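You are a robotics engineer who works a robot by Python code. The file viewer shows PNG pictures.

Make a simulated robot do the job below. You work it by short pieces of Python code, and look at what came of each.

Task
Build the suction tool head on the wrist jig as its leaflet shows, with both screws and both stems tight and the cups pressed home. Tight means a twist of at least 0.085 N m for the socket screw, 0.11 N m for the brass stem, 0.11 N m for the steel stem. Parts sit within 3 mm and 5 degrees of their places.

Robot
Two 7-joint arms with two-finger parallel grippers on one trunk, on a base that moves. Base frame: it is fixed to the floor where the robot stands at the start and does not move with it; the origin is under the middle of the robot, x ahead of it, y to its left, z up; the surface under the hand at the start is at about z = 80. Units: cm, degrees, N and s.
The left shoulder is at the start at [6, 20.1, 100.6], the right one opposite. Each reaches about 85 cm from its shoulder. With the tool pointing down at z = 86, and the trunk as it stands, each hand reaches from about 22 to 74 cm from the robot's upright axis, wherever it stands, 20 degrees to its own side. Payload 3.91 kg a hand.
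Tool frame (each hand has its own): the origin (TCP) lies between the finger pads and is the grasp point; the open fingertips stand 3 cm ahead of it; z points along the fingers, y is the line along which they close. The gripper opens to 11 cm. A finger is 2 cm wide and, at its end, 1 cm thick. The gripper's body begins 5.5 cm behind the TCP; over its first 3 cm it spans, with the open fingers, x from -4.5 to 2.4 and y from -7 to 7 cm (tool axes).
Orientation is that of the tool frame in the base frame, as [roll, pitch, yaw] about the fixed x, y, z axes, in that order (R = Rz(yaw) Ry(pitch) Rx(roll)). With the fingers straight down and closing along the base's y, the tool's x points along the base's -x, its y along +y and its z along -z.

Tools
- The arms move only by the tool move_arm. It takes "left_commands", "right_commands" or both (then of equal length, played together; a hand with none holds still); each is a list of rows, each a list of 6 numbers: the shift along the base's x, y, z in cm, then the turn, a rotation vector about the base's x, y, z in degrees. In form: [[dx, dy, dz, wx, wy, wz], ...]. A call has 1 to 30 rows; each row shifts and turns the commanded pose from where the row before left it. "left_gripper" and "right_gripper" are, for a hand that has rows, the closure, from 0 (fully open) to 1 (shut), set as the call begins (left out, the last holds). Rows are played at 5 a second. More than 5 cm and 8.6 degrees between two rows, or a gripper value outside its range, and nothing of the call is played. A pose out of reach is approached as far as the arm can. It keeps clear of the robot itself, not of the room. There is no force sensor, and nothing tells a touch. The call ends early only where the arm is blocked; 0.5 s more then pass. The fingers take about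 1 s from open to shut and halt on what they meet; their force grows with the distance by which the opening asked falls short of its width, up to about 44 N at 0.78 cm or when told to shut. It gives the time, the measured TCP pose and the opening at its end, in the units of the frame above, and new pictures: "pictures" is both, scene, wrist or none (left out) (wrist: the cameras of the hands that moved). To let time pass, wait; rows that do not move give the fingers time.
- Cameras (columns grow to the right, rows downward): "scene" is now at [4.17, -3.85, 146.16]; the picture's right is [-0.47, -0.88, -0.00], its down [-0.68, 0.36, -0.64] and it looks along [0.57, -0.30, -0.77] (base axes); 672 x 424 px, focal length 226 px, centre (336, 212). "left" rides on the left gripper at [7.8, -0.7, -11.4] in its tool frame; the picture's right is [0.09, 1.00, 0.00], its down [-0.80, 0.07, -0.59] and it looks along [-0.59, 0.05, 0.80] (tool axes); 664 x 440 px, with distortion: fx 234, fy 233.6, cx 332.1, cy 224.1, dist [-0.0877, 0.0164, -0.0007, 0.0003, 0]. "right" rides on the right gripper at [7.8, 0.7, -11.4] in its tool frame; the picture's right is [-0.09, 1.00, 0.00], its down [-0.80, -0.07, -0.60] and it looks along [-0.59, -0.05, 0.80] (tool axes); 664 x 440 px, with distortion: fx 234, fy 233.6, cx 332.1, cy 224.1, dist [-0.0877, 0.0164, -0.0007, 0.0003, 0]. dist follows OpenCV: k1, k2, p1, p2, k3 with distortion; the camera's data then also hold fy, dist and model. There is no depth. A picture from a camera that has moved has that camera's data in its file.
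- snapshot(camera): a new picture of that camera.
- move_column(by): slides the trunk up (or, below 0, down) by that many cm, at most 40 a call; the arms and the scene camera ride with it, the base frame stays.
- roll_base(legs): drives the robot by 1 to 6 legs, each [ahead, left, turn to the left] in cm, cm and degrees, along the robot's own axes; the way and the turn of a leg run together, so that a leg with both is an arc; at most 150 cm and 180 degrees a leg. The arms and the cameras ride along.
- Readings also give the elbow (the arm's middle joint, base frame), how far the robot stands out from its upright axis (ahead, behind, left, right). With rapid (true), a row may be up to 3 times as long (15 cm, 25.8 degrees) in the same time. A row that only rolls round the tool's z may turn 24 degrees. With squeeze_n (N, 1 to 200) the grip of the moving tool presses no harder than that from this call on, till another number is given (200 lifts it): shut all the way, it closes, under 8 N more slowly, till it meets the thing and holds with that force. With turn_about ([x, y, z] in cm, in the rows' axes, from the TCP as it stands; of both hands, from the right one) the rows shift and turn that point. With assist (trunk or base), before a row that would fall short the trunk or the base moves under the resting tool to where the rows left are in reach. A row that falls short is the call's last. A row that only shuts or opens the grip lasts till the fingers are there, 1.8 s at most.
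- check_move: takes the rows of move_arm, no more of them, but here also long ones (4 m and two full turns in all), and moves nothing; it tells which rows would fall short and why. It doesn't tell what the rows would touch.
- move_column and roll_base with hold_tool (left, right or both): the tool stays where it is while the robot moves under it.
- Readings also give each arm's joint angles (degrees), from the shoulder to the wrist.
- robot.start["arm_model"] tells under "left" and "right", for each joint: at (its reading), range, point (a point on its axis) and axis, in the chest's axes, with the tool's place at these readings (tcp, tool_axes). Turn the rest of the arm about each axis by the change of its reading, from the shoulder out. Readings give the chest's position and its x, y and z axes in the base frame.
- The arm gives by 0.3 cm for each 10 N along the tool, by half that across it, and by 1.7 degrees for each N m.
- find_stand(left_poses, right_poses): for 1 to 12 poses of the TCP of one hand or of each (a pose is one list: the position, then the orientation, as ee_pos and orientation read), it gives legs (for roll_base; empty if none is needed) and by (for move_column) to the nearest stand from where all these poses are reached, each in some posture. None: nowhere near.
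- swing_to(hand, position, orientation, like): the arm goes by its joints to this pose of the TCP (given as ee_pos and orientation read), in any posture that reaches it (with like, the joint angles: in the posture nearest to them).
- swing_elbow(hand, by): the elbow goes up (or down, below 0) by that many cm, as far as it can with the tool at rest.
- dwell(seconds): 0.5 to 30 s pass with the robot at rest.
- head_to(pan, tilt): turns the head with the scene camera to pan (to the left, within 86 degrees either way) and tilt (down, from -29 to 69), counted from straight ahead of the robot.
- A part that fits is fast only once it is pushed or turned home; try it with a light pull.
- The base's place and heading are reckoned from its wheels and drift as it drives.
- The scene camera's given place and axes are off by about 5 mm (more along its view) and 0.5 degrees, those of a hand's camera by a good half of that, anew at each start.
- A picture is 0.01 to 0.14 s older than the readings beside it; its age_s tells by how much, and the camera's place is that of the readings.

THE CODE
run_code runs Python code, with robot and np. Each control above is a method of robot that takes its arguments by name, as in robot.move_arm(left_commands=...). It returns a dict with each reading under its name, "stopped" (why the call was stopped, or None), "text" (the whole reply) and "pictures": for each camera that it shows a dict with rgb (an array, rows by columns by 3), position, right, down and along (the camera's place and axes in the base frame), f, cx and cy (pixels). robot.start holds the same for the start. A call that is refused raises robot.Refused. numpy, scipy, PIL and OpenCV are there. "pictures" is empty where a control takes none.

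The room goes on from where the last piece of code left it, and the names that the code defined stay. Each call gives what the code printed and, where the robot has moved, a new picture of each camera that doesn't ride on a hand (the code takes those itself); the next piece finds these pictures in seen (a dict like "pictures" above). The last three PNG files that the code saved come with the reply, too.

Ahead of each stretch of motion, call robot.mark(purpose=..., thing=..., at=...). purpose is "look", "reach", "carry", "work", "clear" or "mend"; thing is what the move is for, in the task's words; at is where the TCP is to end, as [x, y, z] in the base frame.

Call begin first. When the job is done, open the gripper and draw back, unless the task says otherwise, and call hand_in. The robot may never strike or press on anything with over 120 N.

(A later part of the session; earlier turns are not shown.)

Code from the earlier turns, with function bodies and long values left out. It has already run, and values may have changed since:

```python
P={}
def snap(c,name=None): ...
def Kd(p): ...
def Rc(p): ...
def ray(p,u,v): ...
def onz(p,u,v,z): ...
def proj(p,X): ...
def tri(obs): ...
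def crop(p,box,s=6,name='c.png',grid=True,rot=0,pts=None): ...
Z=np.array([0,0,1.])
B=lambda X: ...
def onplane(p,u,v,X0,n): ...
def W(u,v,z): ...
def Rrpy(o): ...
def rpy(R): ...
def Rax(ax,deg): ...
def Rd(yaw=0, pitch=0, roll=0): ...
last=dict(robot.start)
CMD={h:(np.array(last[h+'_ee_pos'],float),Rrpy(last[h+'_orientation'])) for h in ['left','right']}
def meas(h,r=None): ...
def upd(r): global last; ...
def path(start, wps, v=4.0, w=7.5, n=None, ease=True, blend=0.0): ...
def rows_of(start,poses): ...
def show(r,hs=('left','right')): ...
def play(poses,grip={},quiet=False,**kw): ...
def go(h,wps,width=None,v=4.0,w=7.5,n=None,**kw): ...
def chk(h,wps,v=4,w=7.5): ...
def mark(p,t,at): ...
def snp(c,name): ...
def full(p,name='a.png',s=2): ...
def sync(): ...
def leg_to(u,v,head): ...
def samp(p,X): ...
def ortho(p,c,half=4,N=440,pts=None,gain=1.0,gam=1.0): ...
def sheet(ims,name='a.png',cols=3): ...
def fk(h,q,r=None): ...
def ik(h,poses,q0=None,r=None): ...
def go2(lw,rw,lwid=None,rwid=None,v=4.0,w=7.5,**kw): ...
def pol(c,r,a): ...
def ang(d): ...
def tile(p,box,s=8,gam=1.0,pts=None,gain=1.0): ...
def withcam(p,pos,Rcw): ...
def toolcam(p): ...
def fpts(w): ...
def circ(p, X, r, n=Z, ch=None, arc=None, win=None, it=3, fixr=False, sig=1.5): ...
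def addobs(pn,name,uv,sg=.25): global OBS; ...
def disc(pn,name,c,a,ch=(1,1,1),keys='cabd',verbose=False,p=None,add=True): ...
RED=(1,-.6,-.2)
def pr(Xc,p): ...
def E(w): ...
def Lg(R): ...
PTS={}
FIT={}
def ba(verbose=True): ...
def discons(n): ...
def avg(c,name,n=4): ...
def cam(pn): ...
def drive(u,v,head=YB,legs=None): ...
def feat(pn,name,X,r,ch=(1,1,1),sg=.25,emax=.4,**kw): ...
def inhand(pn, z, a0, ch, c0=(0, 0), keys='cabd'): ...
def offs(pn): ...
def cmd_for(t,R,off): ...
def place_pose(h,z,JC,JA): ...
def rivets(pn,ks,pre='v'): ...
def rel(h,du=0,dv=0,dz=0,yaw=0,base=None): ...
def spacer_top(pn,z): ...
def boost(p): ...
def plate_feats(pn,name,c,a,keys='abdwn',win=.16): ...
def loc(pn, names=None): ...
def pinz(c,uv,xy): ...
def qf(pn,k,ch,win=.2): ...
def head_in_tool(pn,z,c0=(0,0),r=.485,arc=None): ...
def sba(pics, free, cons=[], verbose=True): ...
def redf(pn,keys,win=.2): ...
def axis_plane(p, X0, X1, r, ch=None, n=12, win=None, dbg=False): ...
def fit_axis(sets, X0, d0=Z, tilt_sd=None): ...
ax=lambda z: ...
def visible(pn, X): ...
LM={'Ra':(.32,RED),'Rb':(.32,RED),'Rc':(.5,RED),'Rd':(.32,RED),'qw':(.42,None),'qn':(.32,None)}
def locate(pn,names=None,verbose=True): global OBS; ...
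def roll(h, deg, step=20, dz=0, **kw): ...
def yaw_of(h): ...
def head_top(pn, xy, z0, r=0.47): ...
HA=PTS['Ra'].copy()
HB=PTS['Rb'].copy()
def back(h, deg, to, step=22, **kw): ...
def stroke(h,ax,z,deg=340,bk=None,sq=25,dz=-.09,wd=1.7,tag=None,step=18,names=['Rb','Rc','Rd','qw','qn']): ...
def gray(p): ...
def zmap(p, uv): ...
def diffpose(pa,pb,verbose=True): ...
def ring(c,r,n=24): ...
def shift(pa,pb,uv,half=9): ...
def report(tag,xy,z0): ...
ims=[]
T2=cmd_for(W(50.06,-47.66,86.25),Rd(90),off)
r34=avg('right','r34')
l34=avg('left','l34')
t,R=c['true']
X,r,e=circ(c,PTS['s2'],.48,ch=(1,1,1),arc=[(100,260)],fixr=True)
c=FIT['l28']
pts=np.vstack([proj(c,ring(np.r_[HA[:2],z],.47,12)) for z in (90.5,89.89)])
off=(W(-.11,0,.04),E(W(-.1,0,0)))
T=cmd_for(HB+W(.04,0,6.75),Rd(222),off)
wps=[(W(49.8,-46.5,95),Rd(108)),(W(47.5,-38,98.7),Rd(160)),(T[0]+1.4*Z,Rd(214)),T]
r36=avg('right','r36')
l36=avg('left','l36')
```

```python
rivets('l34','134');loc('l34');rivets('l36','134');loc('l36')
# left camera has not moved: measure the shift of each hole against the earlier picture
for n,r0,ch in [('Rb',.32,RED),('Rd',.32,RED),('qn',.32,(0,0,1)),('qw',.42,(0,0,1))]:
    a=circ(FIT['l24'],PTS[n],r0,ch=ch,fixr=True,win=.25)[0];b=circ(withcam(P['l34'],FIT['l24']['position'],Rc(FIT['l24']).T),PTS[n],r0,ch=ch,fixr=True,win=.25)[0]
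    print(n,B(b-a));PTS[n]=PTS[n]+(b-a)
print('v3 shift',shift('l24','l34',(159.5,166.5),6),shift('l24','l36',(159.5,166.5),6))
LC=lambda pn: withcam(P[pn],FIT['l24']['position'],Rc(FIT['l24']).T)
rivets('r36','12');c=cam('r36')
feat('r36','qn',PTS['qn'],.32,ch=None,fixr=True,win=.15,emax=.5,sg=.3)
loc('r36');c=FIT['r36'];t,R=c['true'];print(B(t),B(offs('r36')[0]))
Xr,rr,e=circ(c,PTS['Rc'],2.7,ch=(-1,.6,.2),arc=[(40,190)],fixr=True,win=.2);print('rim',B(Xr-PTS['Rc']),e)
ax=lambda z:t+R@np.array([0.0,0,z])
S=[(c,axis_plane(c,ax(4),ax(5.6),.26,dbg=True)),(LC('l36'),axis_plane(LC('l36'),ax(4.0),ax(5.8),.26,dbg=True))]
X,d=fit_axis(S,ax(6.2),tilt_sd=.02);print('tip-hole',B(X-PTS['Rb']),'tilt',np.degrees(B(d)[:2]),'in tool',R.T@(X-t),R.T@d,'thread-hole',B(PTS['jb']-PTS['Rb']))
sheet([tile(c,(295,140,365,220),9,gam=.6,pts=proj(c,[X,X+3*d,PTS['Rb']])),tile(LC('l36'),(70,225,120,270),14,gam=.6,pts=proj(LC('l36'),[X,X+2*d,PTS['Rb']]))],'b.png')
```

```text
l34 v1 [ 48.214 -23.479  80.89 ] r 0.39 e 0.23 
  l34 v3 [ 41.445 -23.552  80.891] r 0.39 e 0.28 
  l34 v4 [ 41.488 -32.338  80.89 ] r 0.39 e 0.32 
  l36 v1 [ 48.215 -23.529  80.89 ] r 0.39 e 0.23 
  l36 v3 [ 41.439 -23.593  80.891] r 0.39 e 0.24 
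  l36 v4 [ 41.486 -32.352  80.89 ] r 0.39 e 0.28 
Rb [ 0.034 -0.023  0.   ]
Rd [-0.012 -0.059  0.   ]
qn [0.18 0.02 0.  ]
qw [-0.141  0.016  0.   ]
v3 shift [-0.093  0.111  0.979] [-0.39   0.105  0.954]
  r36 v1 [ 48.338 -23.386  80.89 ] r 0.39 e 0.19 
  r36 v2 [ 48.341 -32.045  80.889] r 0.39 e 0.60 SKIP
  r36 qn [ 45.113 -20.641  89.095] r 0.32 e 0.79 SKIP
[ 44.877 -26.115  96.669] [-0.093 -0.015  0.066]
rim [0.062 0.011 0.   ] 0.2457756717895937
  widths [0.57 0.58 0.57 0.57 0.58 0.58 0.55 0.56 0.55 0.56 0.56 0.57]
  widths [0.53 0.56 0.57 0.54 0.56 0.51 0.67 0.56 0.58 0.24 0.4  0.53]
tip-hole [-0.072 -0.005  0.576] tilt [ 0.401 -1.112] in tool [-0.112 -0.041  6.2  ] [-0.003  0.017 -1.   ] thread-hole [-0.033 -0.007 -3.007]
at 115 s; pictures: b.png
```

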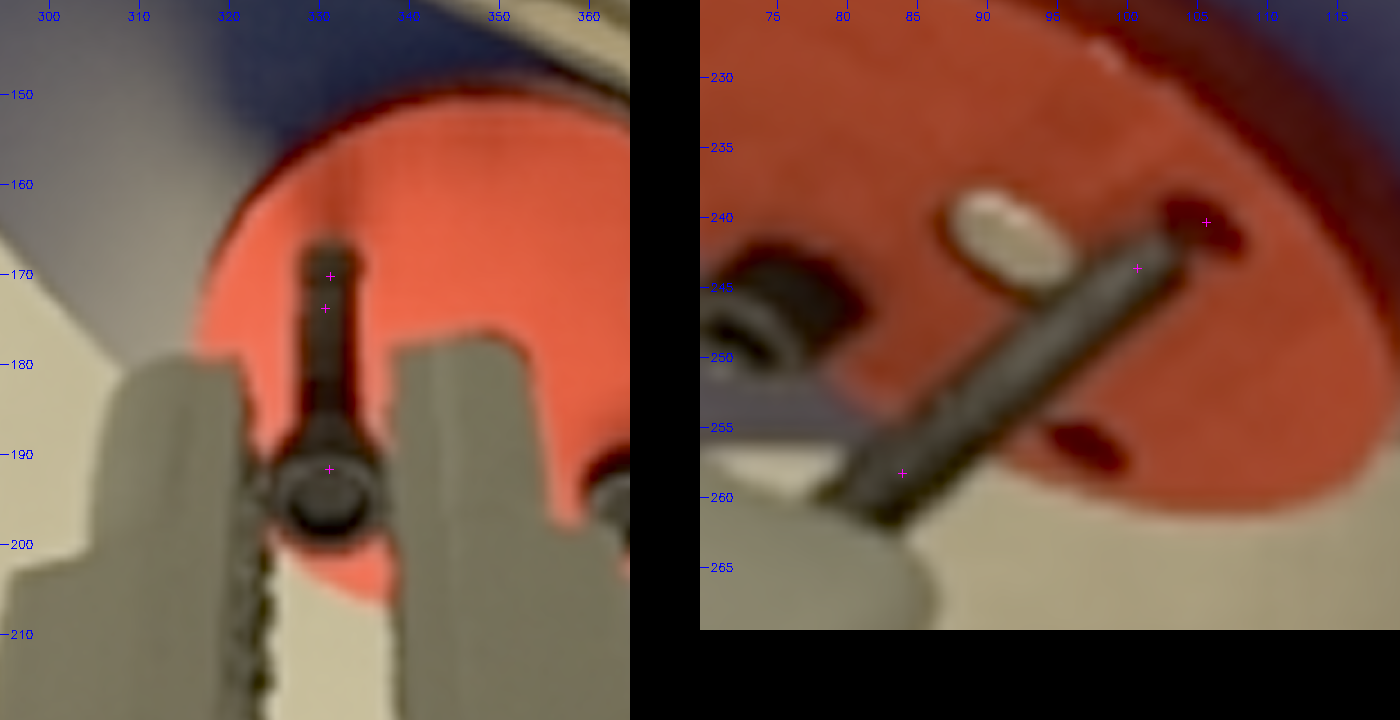

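```python
print(B(CMD['right'][0]))
base=CMD['right']
go('right',[rel('right',.055,.015,-.2),rel('right',.055,.015,-.8),rel('right',.03,.01,-1.7)],v=.35)
r37=avg('right','r37',2);l37=avg('left','l37',2)
d=shift('r36','r37',(331,196),5);print('head in hand moved',d)
if d is not None and np.abs(d[:2]).max()<1.0:
    go('right',[rel('right',0,.01,-3.0,base=base),rel('right',-.03,.01,-3.55,base=base)],v=.4)
r38=avg('right','r38');l38=avg('left','l38')
LM['Rc']=(.5,RED);locate('r38',['Rc','Rd','qn'])
sheet([tile(r37,(295,140,365,220),7,gam=.6),tile(r38,(295,140,365,220),7,gam=.6),tile(l38,(60,215,130,275),9,gam=.6)],'b.png')
```

```text
[ 44.97  -26.1    96.603]
right uvz [ 44.901 -25.926  95.02 ] err [-0.099  0.165  0.117] rot [ 0.32 -0.16  0.4 ] w 0.9 j [3.2, 54.6, 59.0, 88.5, -57.9, 84.2, -154.0]
head in hand moved [-0.032 -0.169  0.965]
right uvz [ 44.816 -26.112  93.44 ] err [-0.124 -0.022  0.387] rot [ 0.39 -0.1   0.3 ] w 0.9 j [4.1, 56.3, 58.8, 89.9, -59.7, 82.7, -153.0]
r38 [] rms -1.00 true [ 44.89  -26.054  93.246] -cmd [-0.05   0.036  0.193] [ 0.261 -0.048  0.208]
at 118 s; pictures: scene, b.png
```

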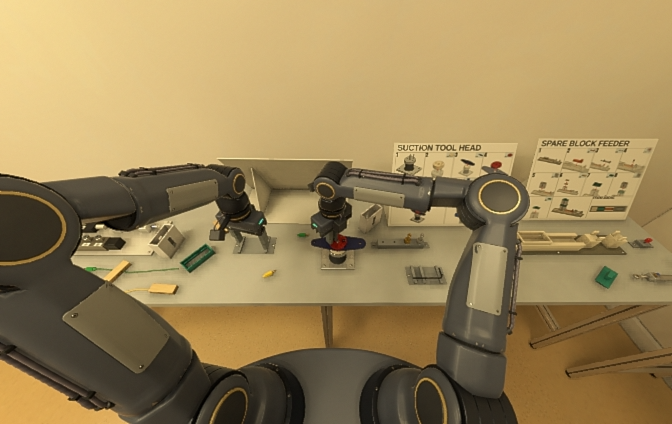

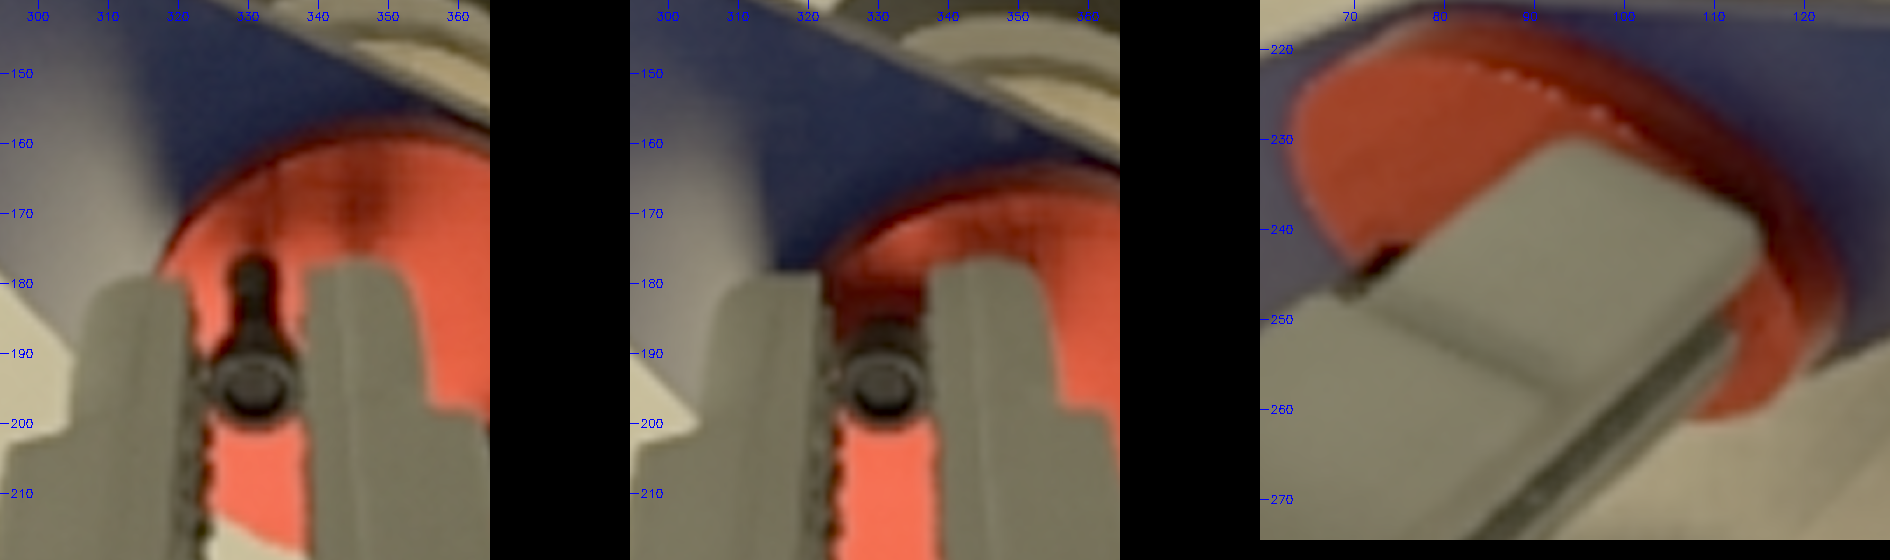

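```python
def finish_stroke(h,deg,dz,tag,step=16,wd=1.7,names=['Rb','Rc','Rd','qw','qn']):
    o='left' if h=='right' else 'right'
    roll(h,deg,step,dz=dz,quiet=True);w1=last[h+'_width']
    avg(h,tag+'a',3);avg(o,tag+'oa',3)
    play({h:[CMD[h]]},{h:1-wd/11},quiet=True)
    avg(h,tag+'b',3);avg(o,tag+'ob',3)
    print('width',w1,'yaw',yaw_of(h),'j',last[h+'_joint angles'],last['stopped'])
    locate(tag+'a',names);locate(tag+'b',names)
def report(tag,xy,z0,box=(86,226,124,258),keys='gab'):
    print('head',head_top(tag+'b',xy,z0));diffpose(tag+'a',tag+'b')
    pts=np.vstack([proj(LC(tag+'ob'),ring(np.r_[xy[:2],z],.47,12)) for z in (90.5,)])
    sheet([tile(P[tag+k],(312,178,350,210),14,gain=2.2,gam=.7) for k in keys]+[tile(P[tag+'ob'],box,14,gain=2.2,gam=.7,pts=pts)],'b.png',cols=2)
mark('work','second socket screw',CMD['right'][0])
finish_stroke('right',337,0,'B1',names=['Rc','Rd','qn','qw'])
HB=np.r_[(PTS['jb'][:2]+PTS['Rb'][:2])/2,89.89]
report('B1',HB,90.75,keys='ab');full(P['B1b'])
```

```text
width 0.88 yaw -115.00003342502771 j [-37.7, 40.8, -9.0, 90.3, -13.0, 59.6, 152.5] None
B1a [] rms -1.00 true [ 44.898 -26.023  93.082] -cmd [-0.042  0.067  0.029] [0.252 0.073 0.195]
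B1b [] rms -1.00 true [ 44.852 -26.049  93.102] -cmd [-0.088  0.041  0.049] [ 0.215 -0.185  0.181]
head (array([-0.056,  0.033, 90.447]), np.float64(0.16))
B1a -> B1b 25 med 0.09 shift [-0.011 -0.064 -0.055] turn [ 0.004 -0.405 -0.268]
at 124 s; pictures: scene, b.png, a.png
```

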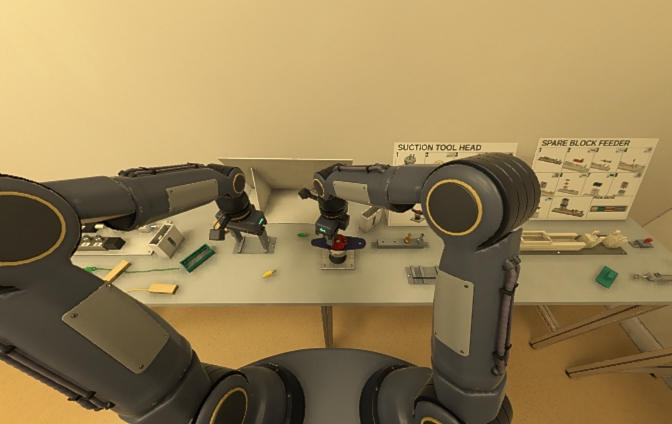

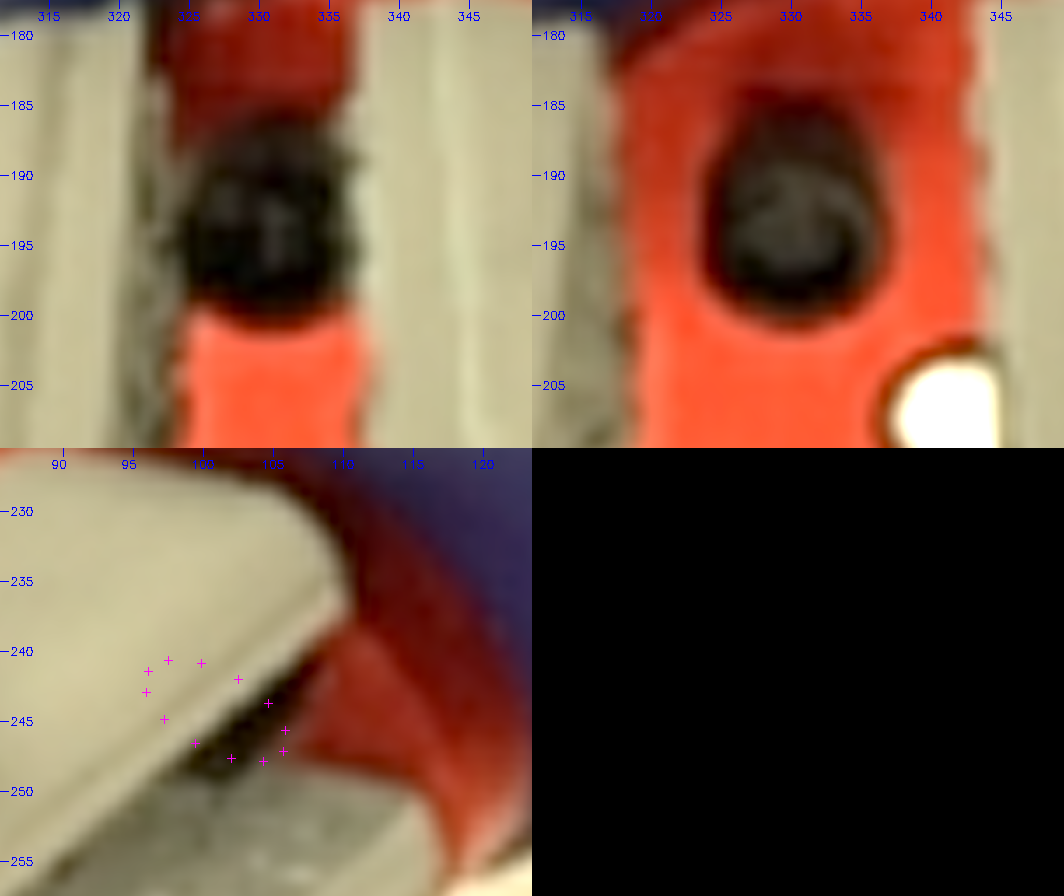

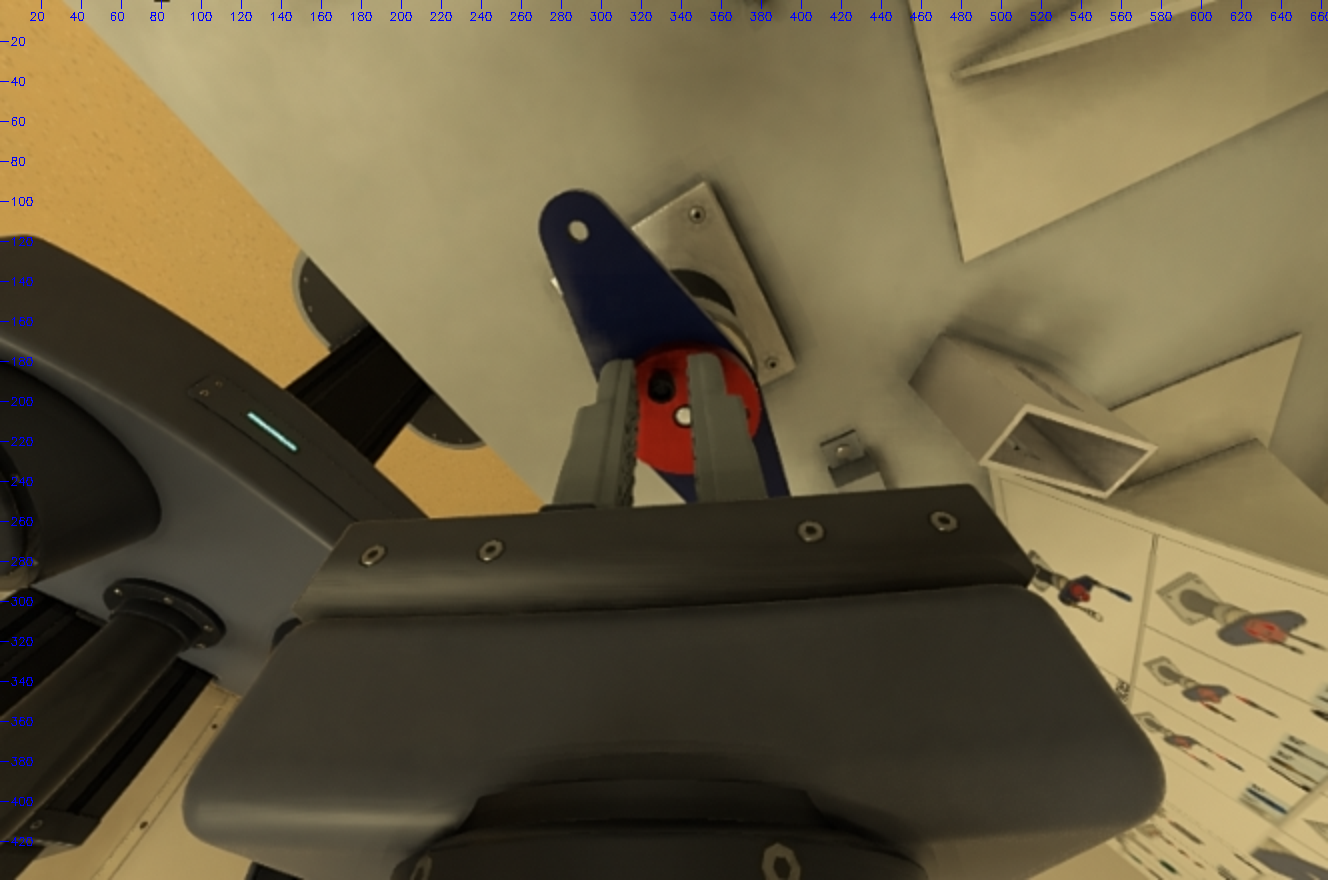

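```python
for k in '1234': LM['v'+k]=(.39,(1,1,1))
NB=['qn','v1','v2']
def stroke(h,ax,z,deg=340,bk=None,sq=25,dz=-.09,wd=1.7,tag=None,step=18,names=NB,settle=False):
    roll(h,-(bk or deg),22,quiet=True)
    T=(np.array([ax[0],ax[1],z]),CMD[h][1])
    play({h:[T]},{h:1},quiet=True,squeeze_n=sq);print('grip',last[h+'_width'])
    avg(h,tag+'g',2)
    finish_stroke(h,deg,dz,tag,step,wd,names)
AXB=W(44.92,-26.085,0)
stroke('right',AXB,93.07,340,tag='B2',dz=-.1)
stroke('right',AXB,92.98,340,tag='B3',dz=-.1)
report('B3',HB,90.55)
pts=proj(LC('B1ob'),ring(np.r_[HB[:2],90.5],.47,12))
sheet([tile(P[k],(90,234,116,256),16,gain=2.2,gam=.7,pts=pts) for k in ('B1ob','B2ob','B3ob')])
```

```text
grip 0.83
width 0.83 yaw -115.00003342502771 j [-37.7, 41.1, -9.0, 90.2, -13.0, 59.6, 152.8] None
B2a ['v2'] rms 0.08 true [ 44.817 -26.121  93.036] -cmd [-0.103 -0.036  0.066] [ 0.082 -0.227  0.045]
B2b ['v1'] rms 0.03 true [ 44.845 -26.116  92.916] -cmd [-0.075 -0.031 -0.054] [ 0.124 -0.233 -0.006]
grip 0.91
width 0.87 yaw -115.00003342502771 j [-37.0, 41.3, -7.9, 90.0, -13.9, 59.8, 153.5] None
B3a [] rms -1.00 true [ 44.832 -26.205  93.045] -cmd [-0.088 -0.12   0.165] [-0.063  0.056 -0.075]
B3b [] rms -1.00 true [ 44.902 -25.903  92.932] -cmd [-0.018  0.182  0.052] [ 0.009 -0.185  0.11 ]
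head (array([-0.044,  0.026, 90.201]), np.float64(0.26))
B3a -> B3b 24 med 0.16 shift [ 0.009  0.095 -0.068] turn [-0.19  -0.331  0.484]
at 144 s; pictures: scene, b.png, a.png
```

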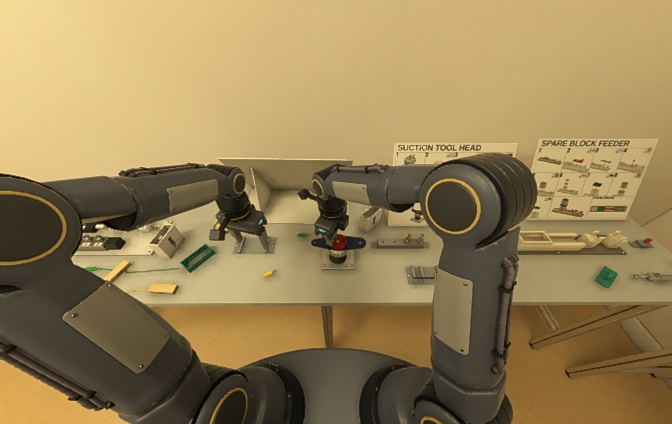

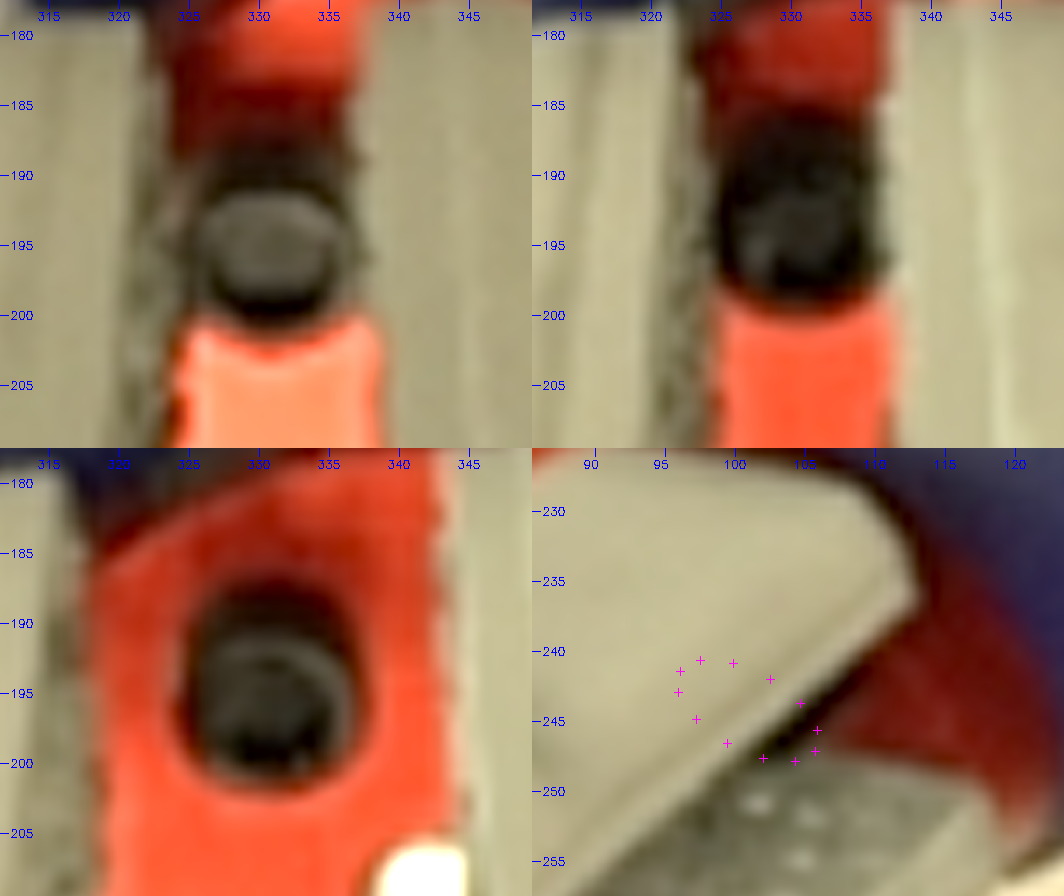

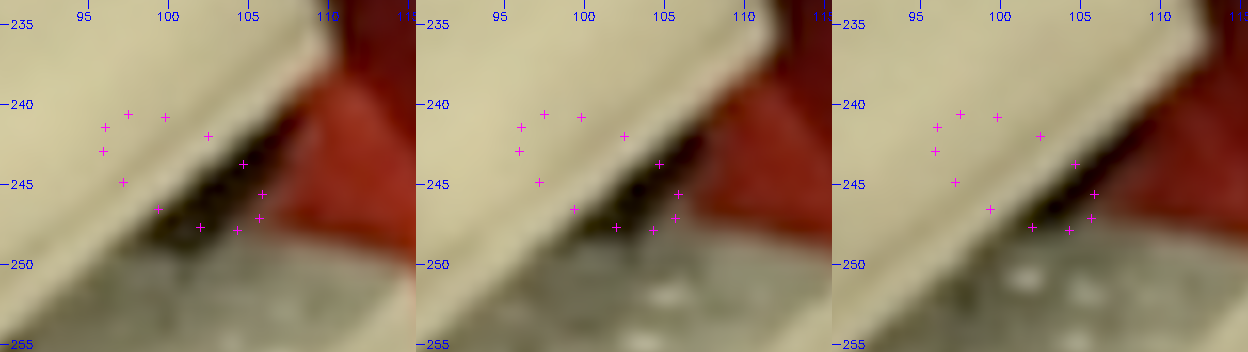

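```python
def lag(h):
    p,R=meas(h);p2,R2,_=fk(h,last[h+'_joint angles']);c=CMD[h][1]
    return 'yaw %.0f lag read %.2f joints %.2f w %.2f dz %.2f'%(yaw_of(h),Lg(R@c.T)[2],Lg(R2@c.T)[2],last[h+'_width'],p[2]-CMD[h][0][2])
mark('work','second socket screw',CMD['right'][0])
roll('right',-250,22,quiet=True)
play({'right':[(np.r_[AXB[:2],92.93],CMD['right'][1])]},{'right':1},quiet=True,squeeze_n=200);print(lag('right'))
avg('right','B4g',4)
roll('right',250,12,quiet=True);print(lag('right'),last['stopped'])
avg('right','B4a0',3)
upd(robot.dwell(seconds=0.5));print(lag('right'))
avg('right','B4a',4);avg('left','B4oa',4)
diffpose('B4a0','B4a')
sheet([tile(P[k],(312,178,350,210),14,gain=2.2,gam=.7) for k in ('B4g','B4a')]+[tile(P['B4oa'],(86,226,124,258),14,gain=2.2,gam=.7,pts=pts)],'b.png',cols=3)
for k in ['B1a','B2a','B3a','B1b','B2b','B3b','B4a']: print(k,P[k]['q'],np.round(Lg(fk('right',P[k]['q'])[1]@P[k]['cmd'][1].T)[2],2),np.round(Lg(P[k]['tcp'][1]@P[k]['cmd'][1].T)[2],2))
```

```text
yaw 135 lag read 0.80 joints 0.77 w 0.81 dz 0.14
yaw -115 lag read 1.00 joints 0.98 w 0.81 dz 0.07 None
yaw -115 lag read 0.90 joints 0.88 w 0.81 dz 0.07
B4a0 -> B4a 24 med 0.06 shift [-0.002 -0.002  0.01 ] turn [ 0.036 -0.014 -0.255]
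B1a [-37.5, 41.0, -8.8, 89.9, -12.7, 60.2, 152.2] 0.43 0.3
B2a [-37.8, 41.1, -9.0, 90.2, -13.0, 59.6, 152.9] 0.07 0.1
B3a [-36.8, 41.3, -7.9, 90.0, -13.7, 60.0, 153.5] -0.17 0.0
B1b [-37.7, 40.8, -9.0, 90.3, -13.0, 59.6, 152.5] 0.32 0.3
B2b [-37.7, 41.1, -9.0, 90.2, -13.0, 59.6, 152.8] 0.08 -0.0
B3b [-37.0, 41.3, -7.9, 90.0, -13.9, 59.8, 153.5] 0.11 0.2
B4a [-37.3, 41.2, -8.5, 90.1, -13.5, 59.9, 152.3] 0.88 0.9
at 153 s; pictures: scene, b.png
```

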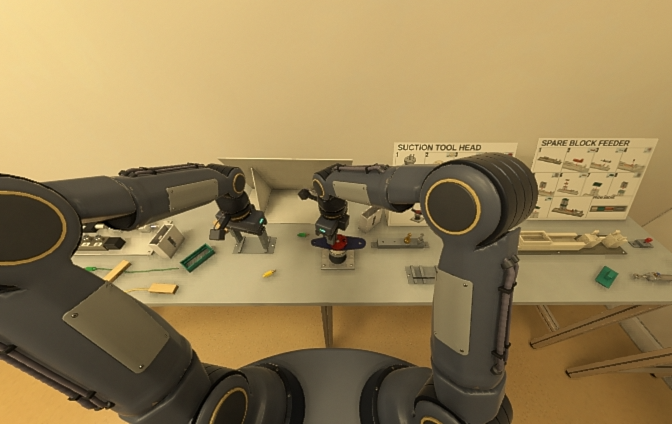

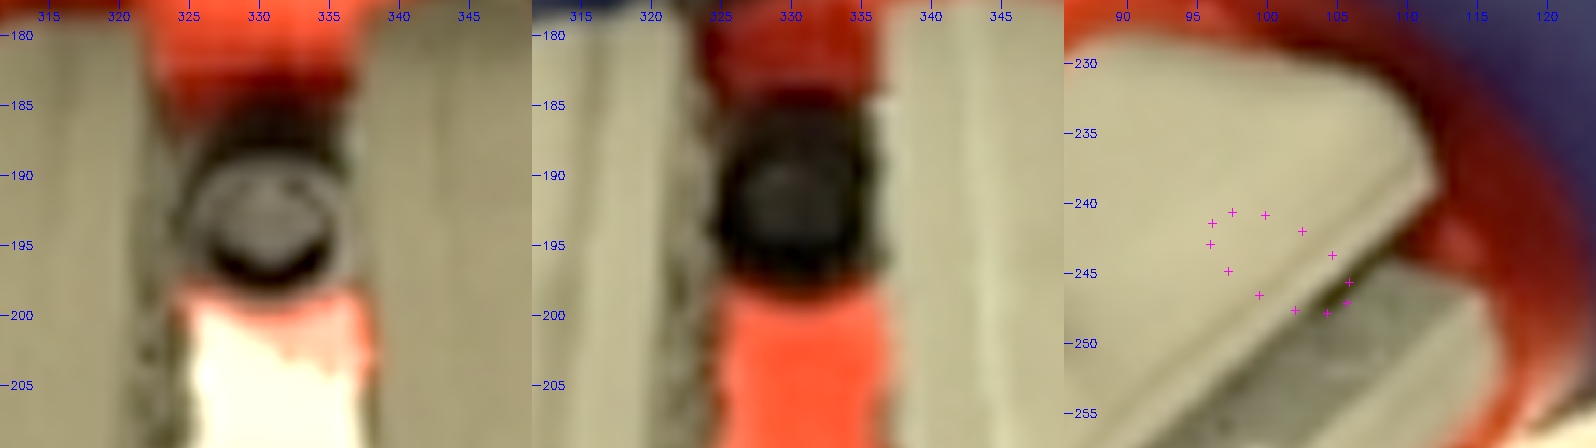

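```python
play({'right':[CMD['right']]},{'right':1-1.7/11},quiet=True);print(lag('right'),last['right_joint angles'])
avg('right','B4b',4);avg('left','B4ob',4)
diffpose('B4a','B4b');diffpose('B3b','B4b')
sheet([tile(P[k],(90,234,116,256),16,gain=2.2,gam=.7,pts=pts) for k in ('B2ob','B3ob','B4ob')]+[tile(P[k],(318,182,344,204),16,gain=2.2,gam=.7) for k in ('B2b','B3b','B4b')])
```

```text
yaw -115 lag read 0.60 joints 0.68 w 1.77 dz 0.04 [-37.4, 41.2, -8.5, 90.1, -13.3, 59.8, 152.5]
B4a -> B4b 25 med 0.18 shift [-0.116  0.124  0.005] turn [ 0.175 -0.441 -0.126]
B3b -> B4b 23 med 0.22 shift [-0.099 -0.045  0.023] turn [ 0.076 -0.033  0.457]
at 154 s; pictures: scene, a.png
```

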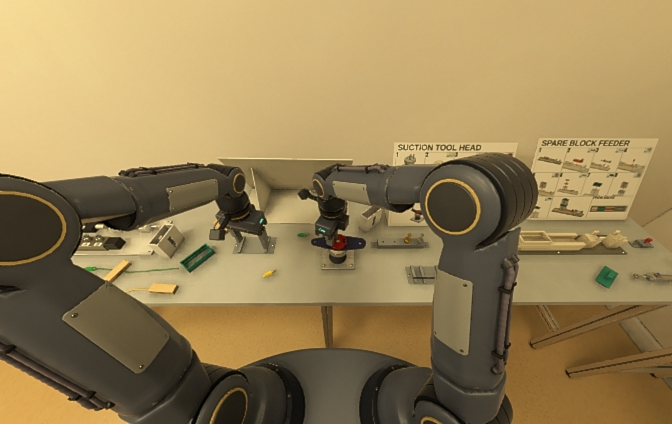

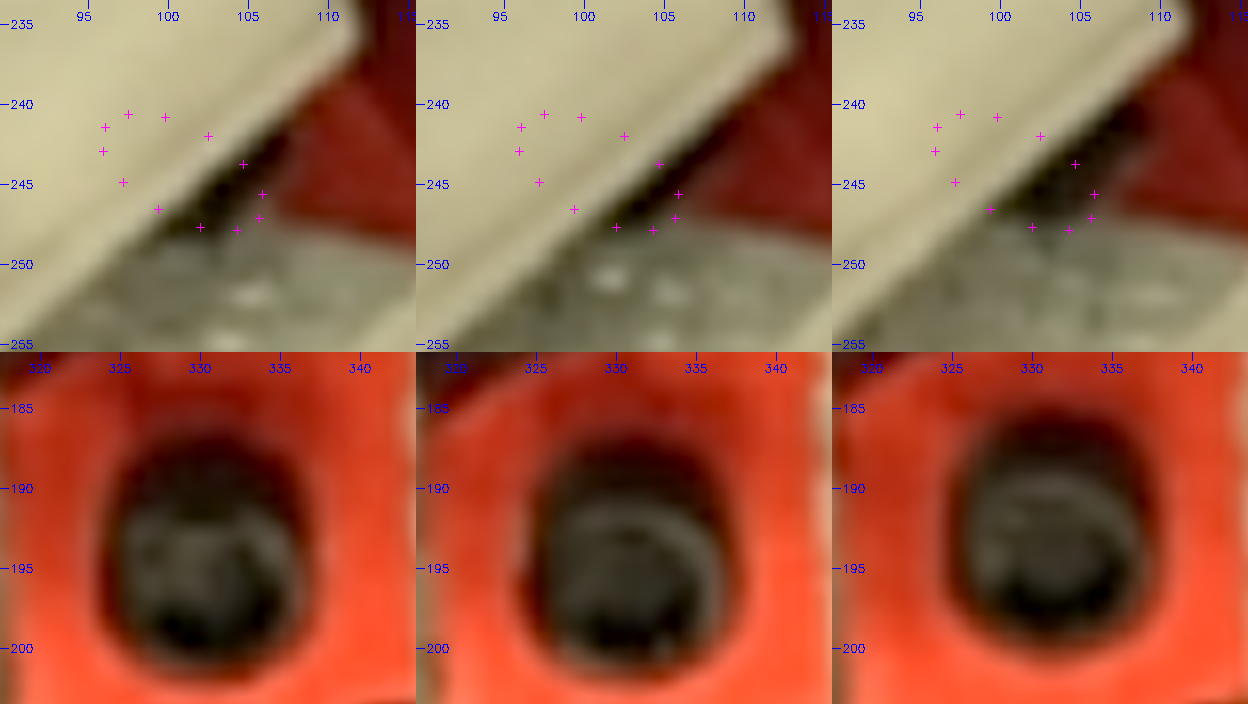

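```python
roll('right',-280,22,quiet=True)
play({'right':[(np.r_[AXB[:2],92.93],CMD['right'][1])]},{'right':1},quiet=True,squeeze_n=200);print(lag('right'))
seq=['B5_0'];avg('right','B5_0',10)
for i in range(1,4):
    roll('right',15,15,quiet=True);print(lag('right'));avg('right','B5_%d'%i,10);seq.append('B5_%d'%i)
def sock(pn,z=2.5,half=.7,N=300):
    # the head's top, rectified in the tool frame
    p=toolcam(P[pn]);t=(np.arange(N)+.5)/N*2*half-half
    c,_,_=circ(p,[0,0,z],.47,n=[0,0,-1],ch=(1,.3,.3),fixr=True,win=.25,arc=[(0,360)],it=1)
    X=np.array([0,0,z])[None,None]+np.stack(np.broadcast_arrays(-t[:,None],t[None,:],0*t[:,None]),-1)
    I=samp(p,X);g=I[...,1]*.6+I[...,2]*.4;m=g[N//4:3*N//4,N//4:3*N//4]
    g=np.clip((g-m.min())/(np.percentile(m,97)-m.min())*220,0,255).astype(np.uint8);return np.dstack([g]*3)
sheet([sock(k) for k in ['B4g']+seq],cols=5)
```

```text
yaw 165 lag read 0.50 joints 0.64 w 0.86 dz -0.06
yaw 150 lag read 0.90 joints 0.78 w 0.86 dz -0.06
yaw 135 lag read 0.80 joints 0.73 w 0.86 dz -0.07
yaw 120 lag read 1.30 joints 1.22 w 0.86 dz -0.07
at 160 s; pictures: scene, a.png
```

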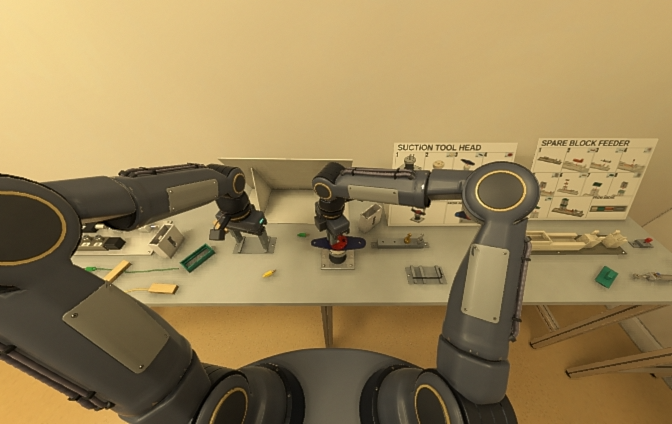

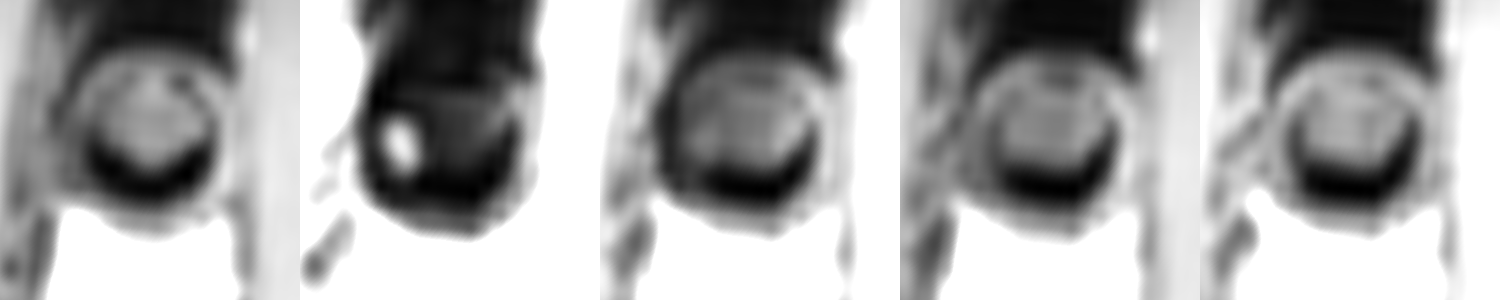

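```python
seq=['B5_3']
for i in range(4,8):
    roll('right',12,12,quiet=True);print(lag('right'));avg('right','B5_%d'%i,10);seq.append('B5_%d'%i)
    if Lg(meas('right')[1]@CMD['right'][1].T)[2]>2.0: break
sheet([sock(k) for k in seq],cols=5)
```

```text
yaw 108 lag read 1.20 joints 1.21 w 0.85 dz -0.07
yaw 96 lag read 1.00 joints 0.94 w 0.85 dz -0.07
yaw 84 lag read 1.20 joints 1.16 w 0.85 dz -0.07
yaw 72 lag read 1.00 joints 0.91 w 0.85 dz -0.07
at 162 s; pictures: scene, a.png
```

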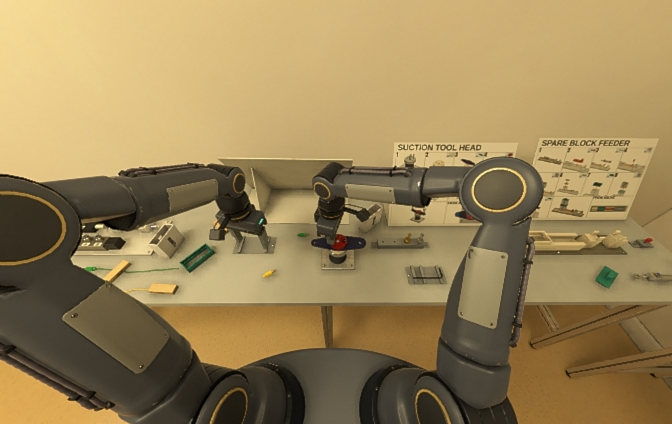

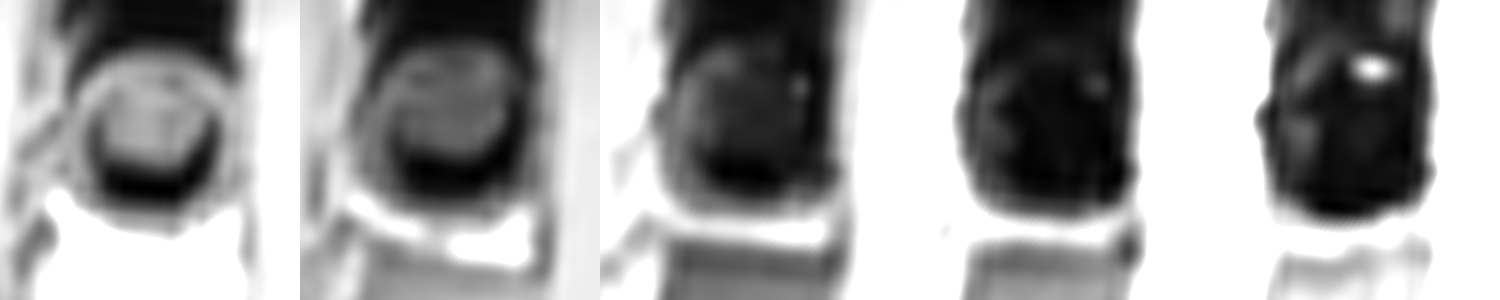

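```python
play({'right':[CMD['right']]},{'right':1-1.7/11},quiet=True);print('open',lag('right'))
roll('right',-78,22,quiet=True);print('back',lag('right'))
avg('right','B6o',10);avg('left','B6oo',4)
play({'right':[CMD['right']]},{'right':1},quiet=True,squeeze_n=200);print(lag('right'))
seq=['B5_1','B5_2','B6o','B6_0'];avg('right','B6_0',10)
for i in range(1,3):
    roll('right',15,15,quiet=True);print(lag('right'));avg('right','B6_%d'%i,10);seq.append('B6_%d'%i)
sheet([sock(k) for k in seq],cols=3)
```

```text
open yaw 72 lag read 0.90 joints 0.80 w 1.71 dz 0.21
back yaw 150 lag read 0.50 joints 0.53 w 1.74 dz 0.07
yaw 150 lag read 0.60 joints 0.51 w 0.83 dz 0.08
yaw 135 lag read 1.10 joints 1.12 w 0.83 dz 0.07
yaw 120 lag read 1.40 joints 1.32 w 0.83 dz 0.06
at 167 s; pictures: scene, a.png
```

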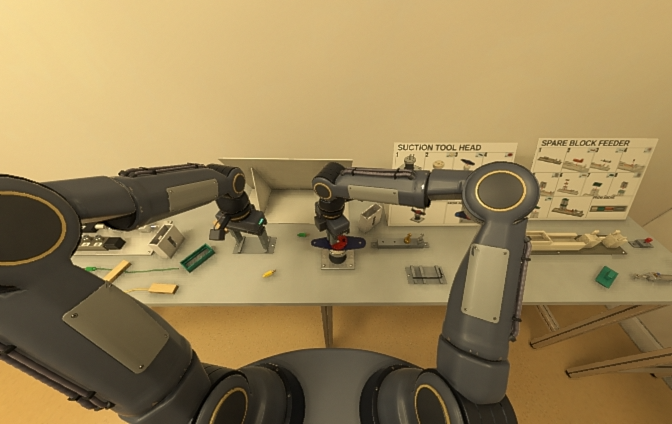

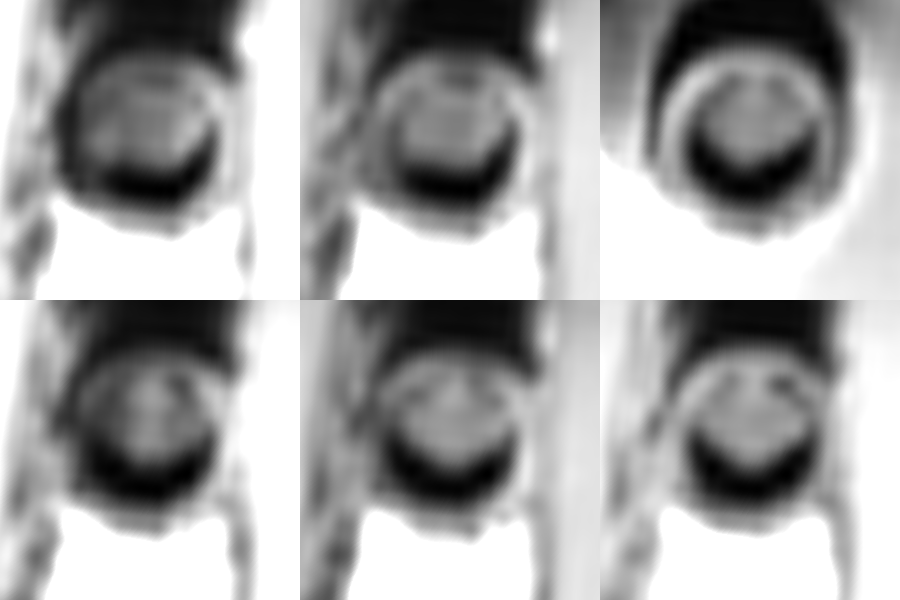

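```python
lb=avg('left','B6oa',4)
sheet([tile(P[k],(60,222,124,262),10,gain=1.8,gam=.7) for k in ('l34','B6oo','B6oa')]+[tile(P['B6o'],(299,172,363,212),10,gain=1.5,gam=.7)],cols=2)
full(P['B6o'],'b.png')
```

```text
at 167 s; pictures: a.png, b.png
```

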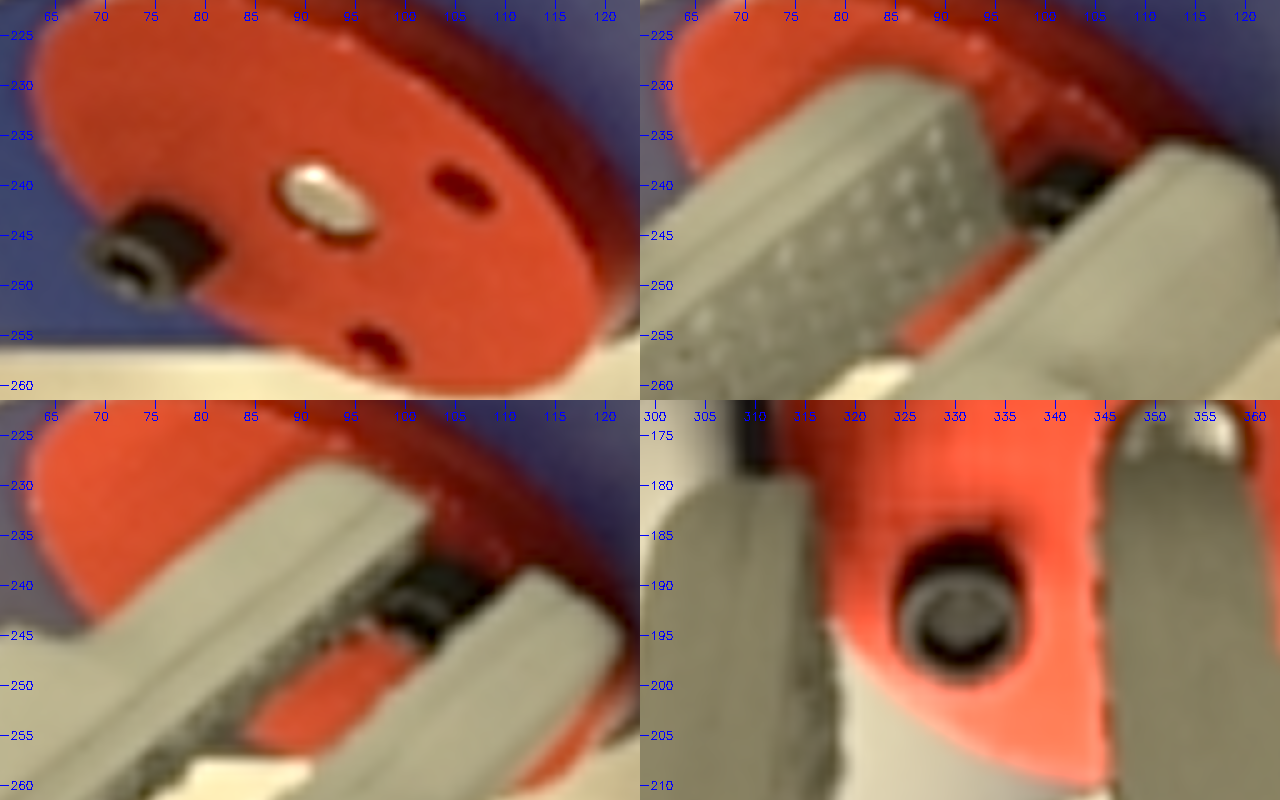

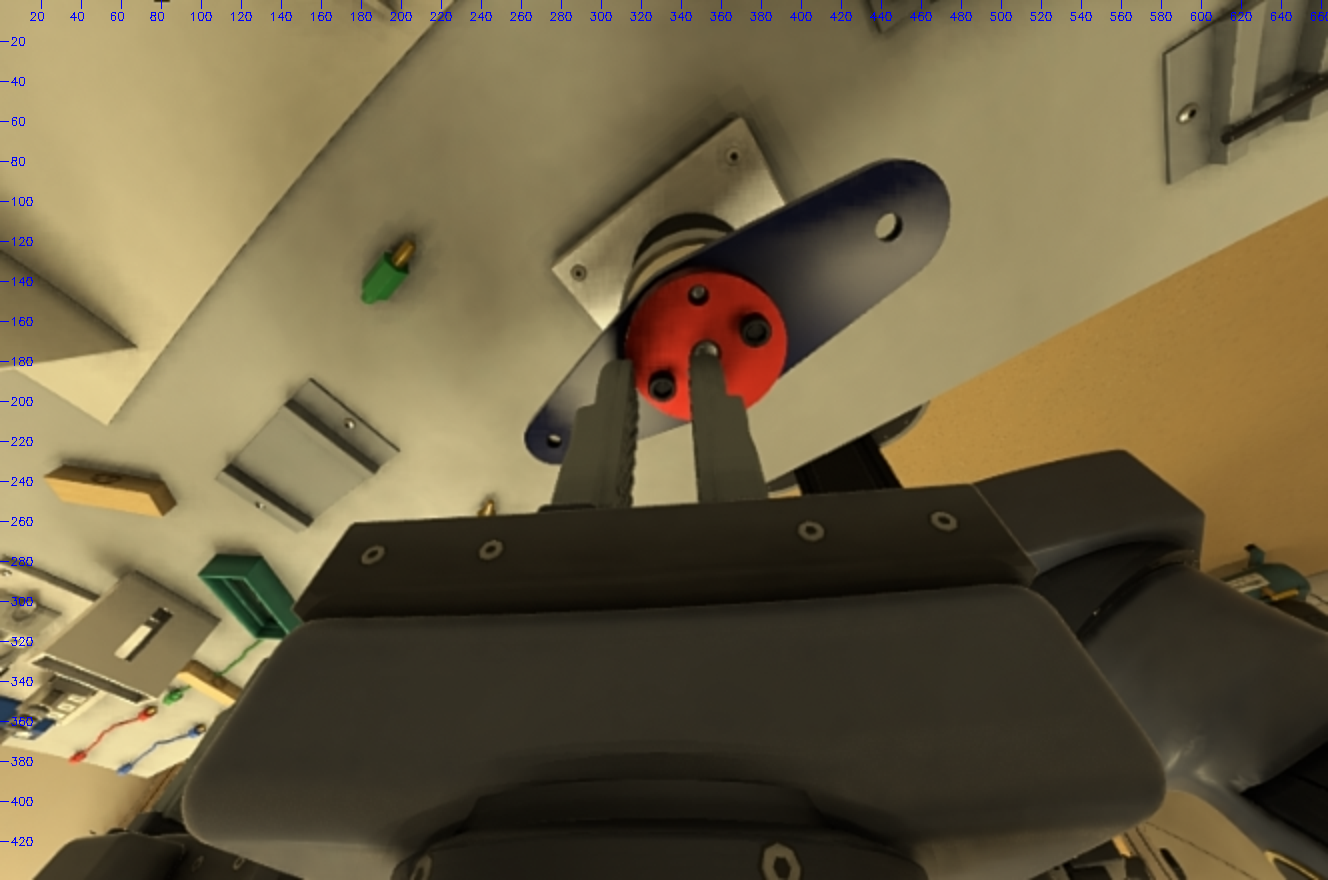

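```python
c=locate('B6o',['v1','v2','Rd','qw','qn'])
HA=np.r_[(PTS['ja'][:2]+PTS['Ra'][:2])/2,89.89]
Xr,rr,e=circ(c,PTS['Rc'],2.7,ch=(-1,.6,.2),arc=[(-100,140)],fixr=True,win=.15);print('rim',B(Xr-PTS['Rc']),e)
ims=[]
for xy in (HA,HB):
    for z in (90.45,):
        ims.append(ortho(c,(B(xy)[0],B(xy)[1],z),1.0,400,gain=2,gam=.7,pts=[(B(xy)[0],B(xy)[1],.465)]))
for k,xy in (('l34',HA),('B6oo',HB),('B6oa',HB),('B4ob',HB)):
    ims.append(ortho(LC(k),(B(xy)[0],B(xy)[1],90.45),1.5,400,gain=2,gam=.7,pts=[(B(xy)[0],B(xy)[1],.465)]))
sheet(ims)
print(head_top('B6o',HA,90.5),head_top('B6o',HB,90.5))
```

```text
B6o ['v1', 'Rd'] rms 0.15 true [ 44.745 -26.149  92.99 ] -cmd [-0.175 -0.064  0.06 ] [-0.299 -0.022  0.448]
rim [-0.028 -0.065  0.   ] 0.2724046482772003
(array([-0.008, -0.061, 90.677]), np.float64(0.16)) (array([-0.041, -0.058, 90.475]), np.float64(0.31))
at 167 s; pictures: a.png
```

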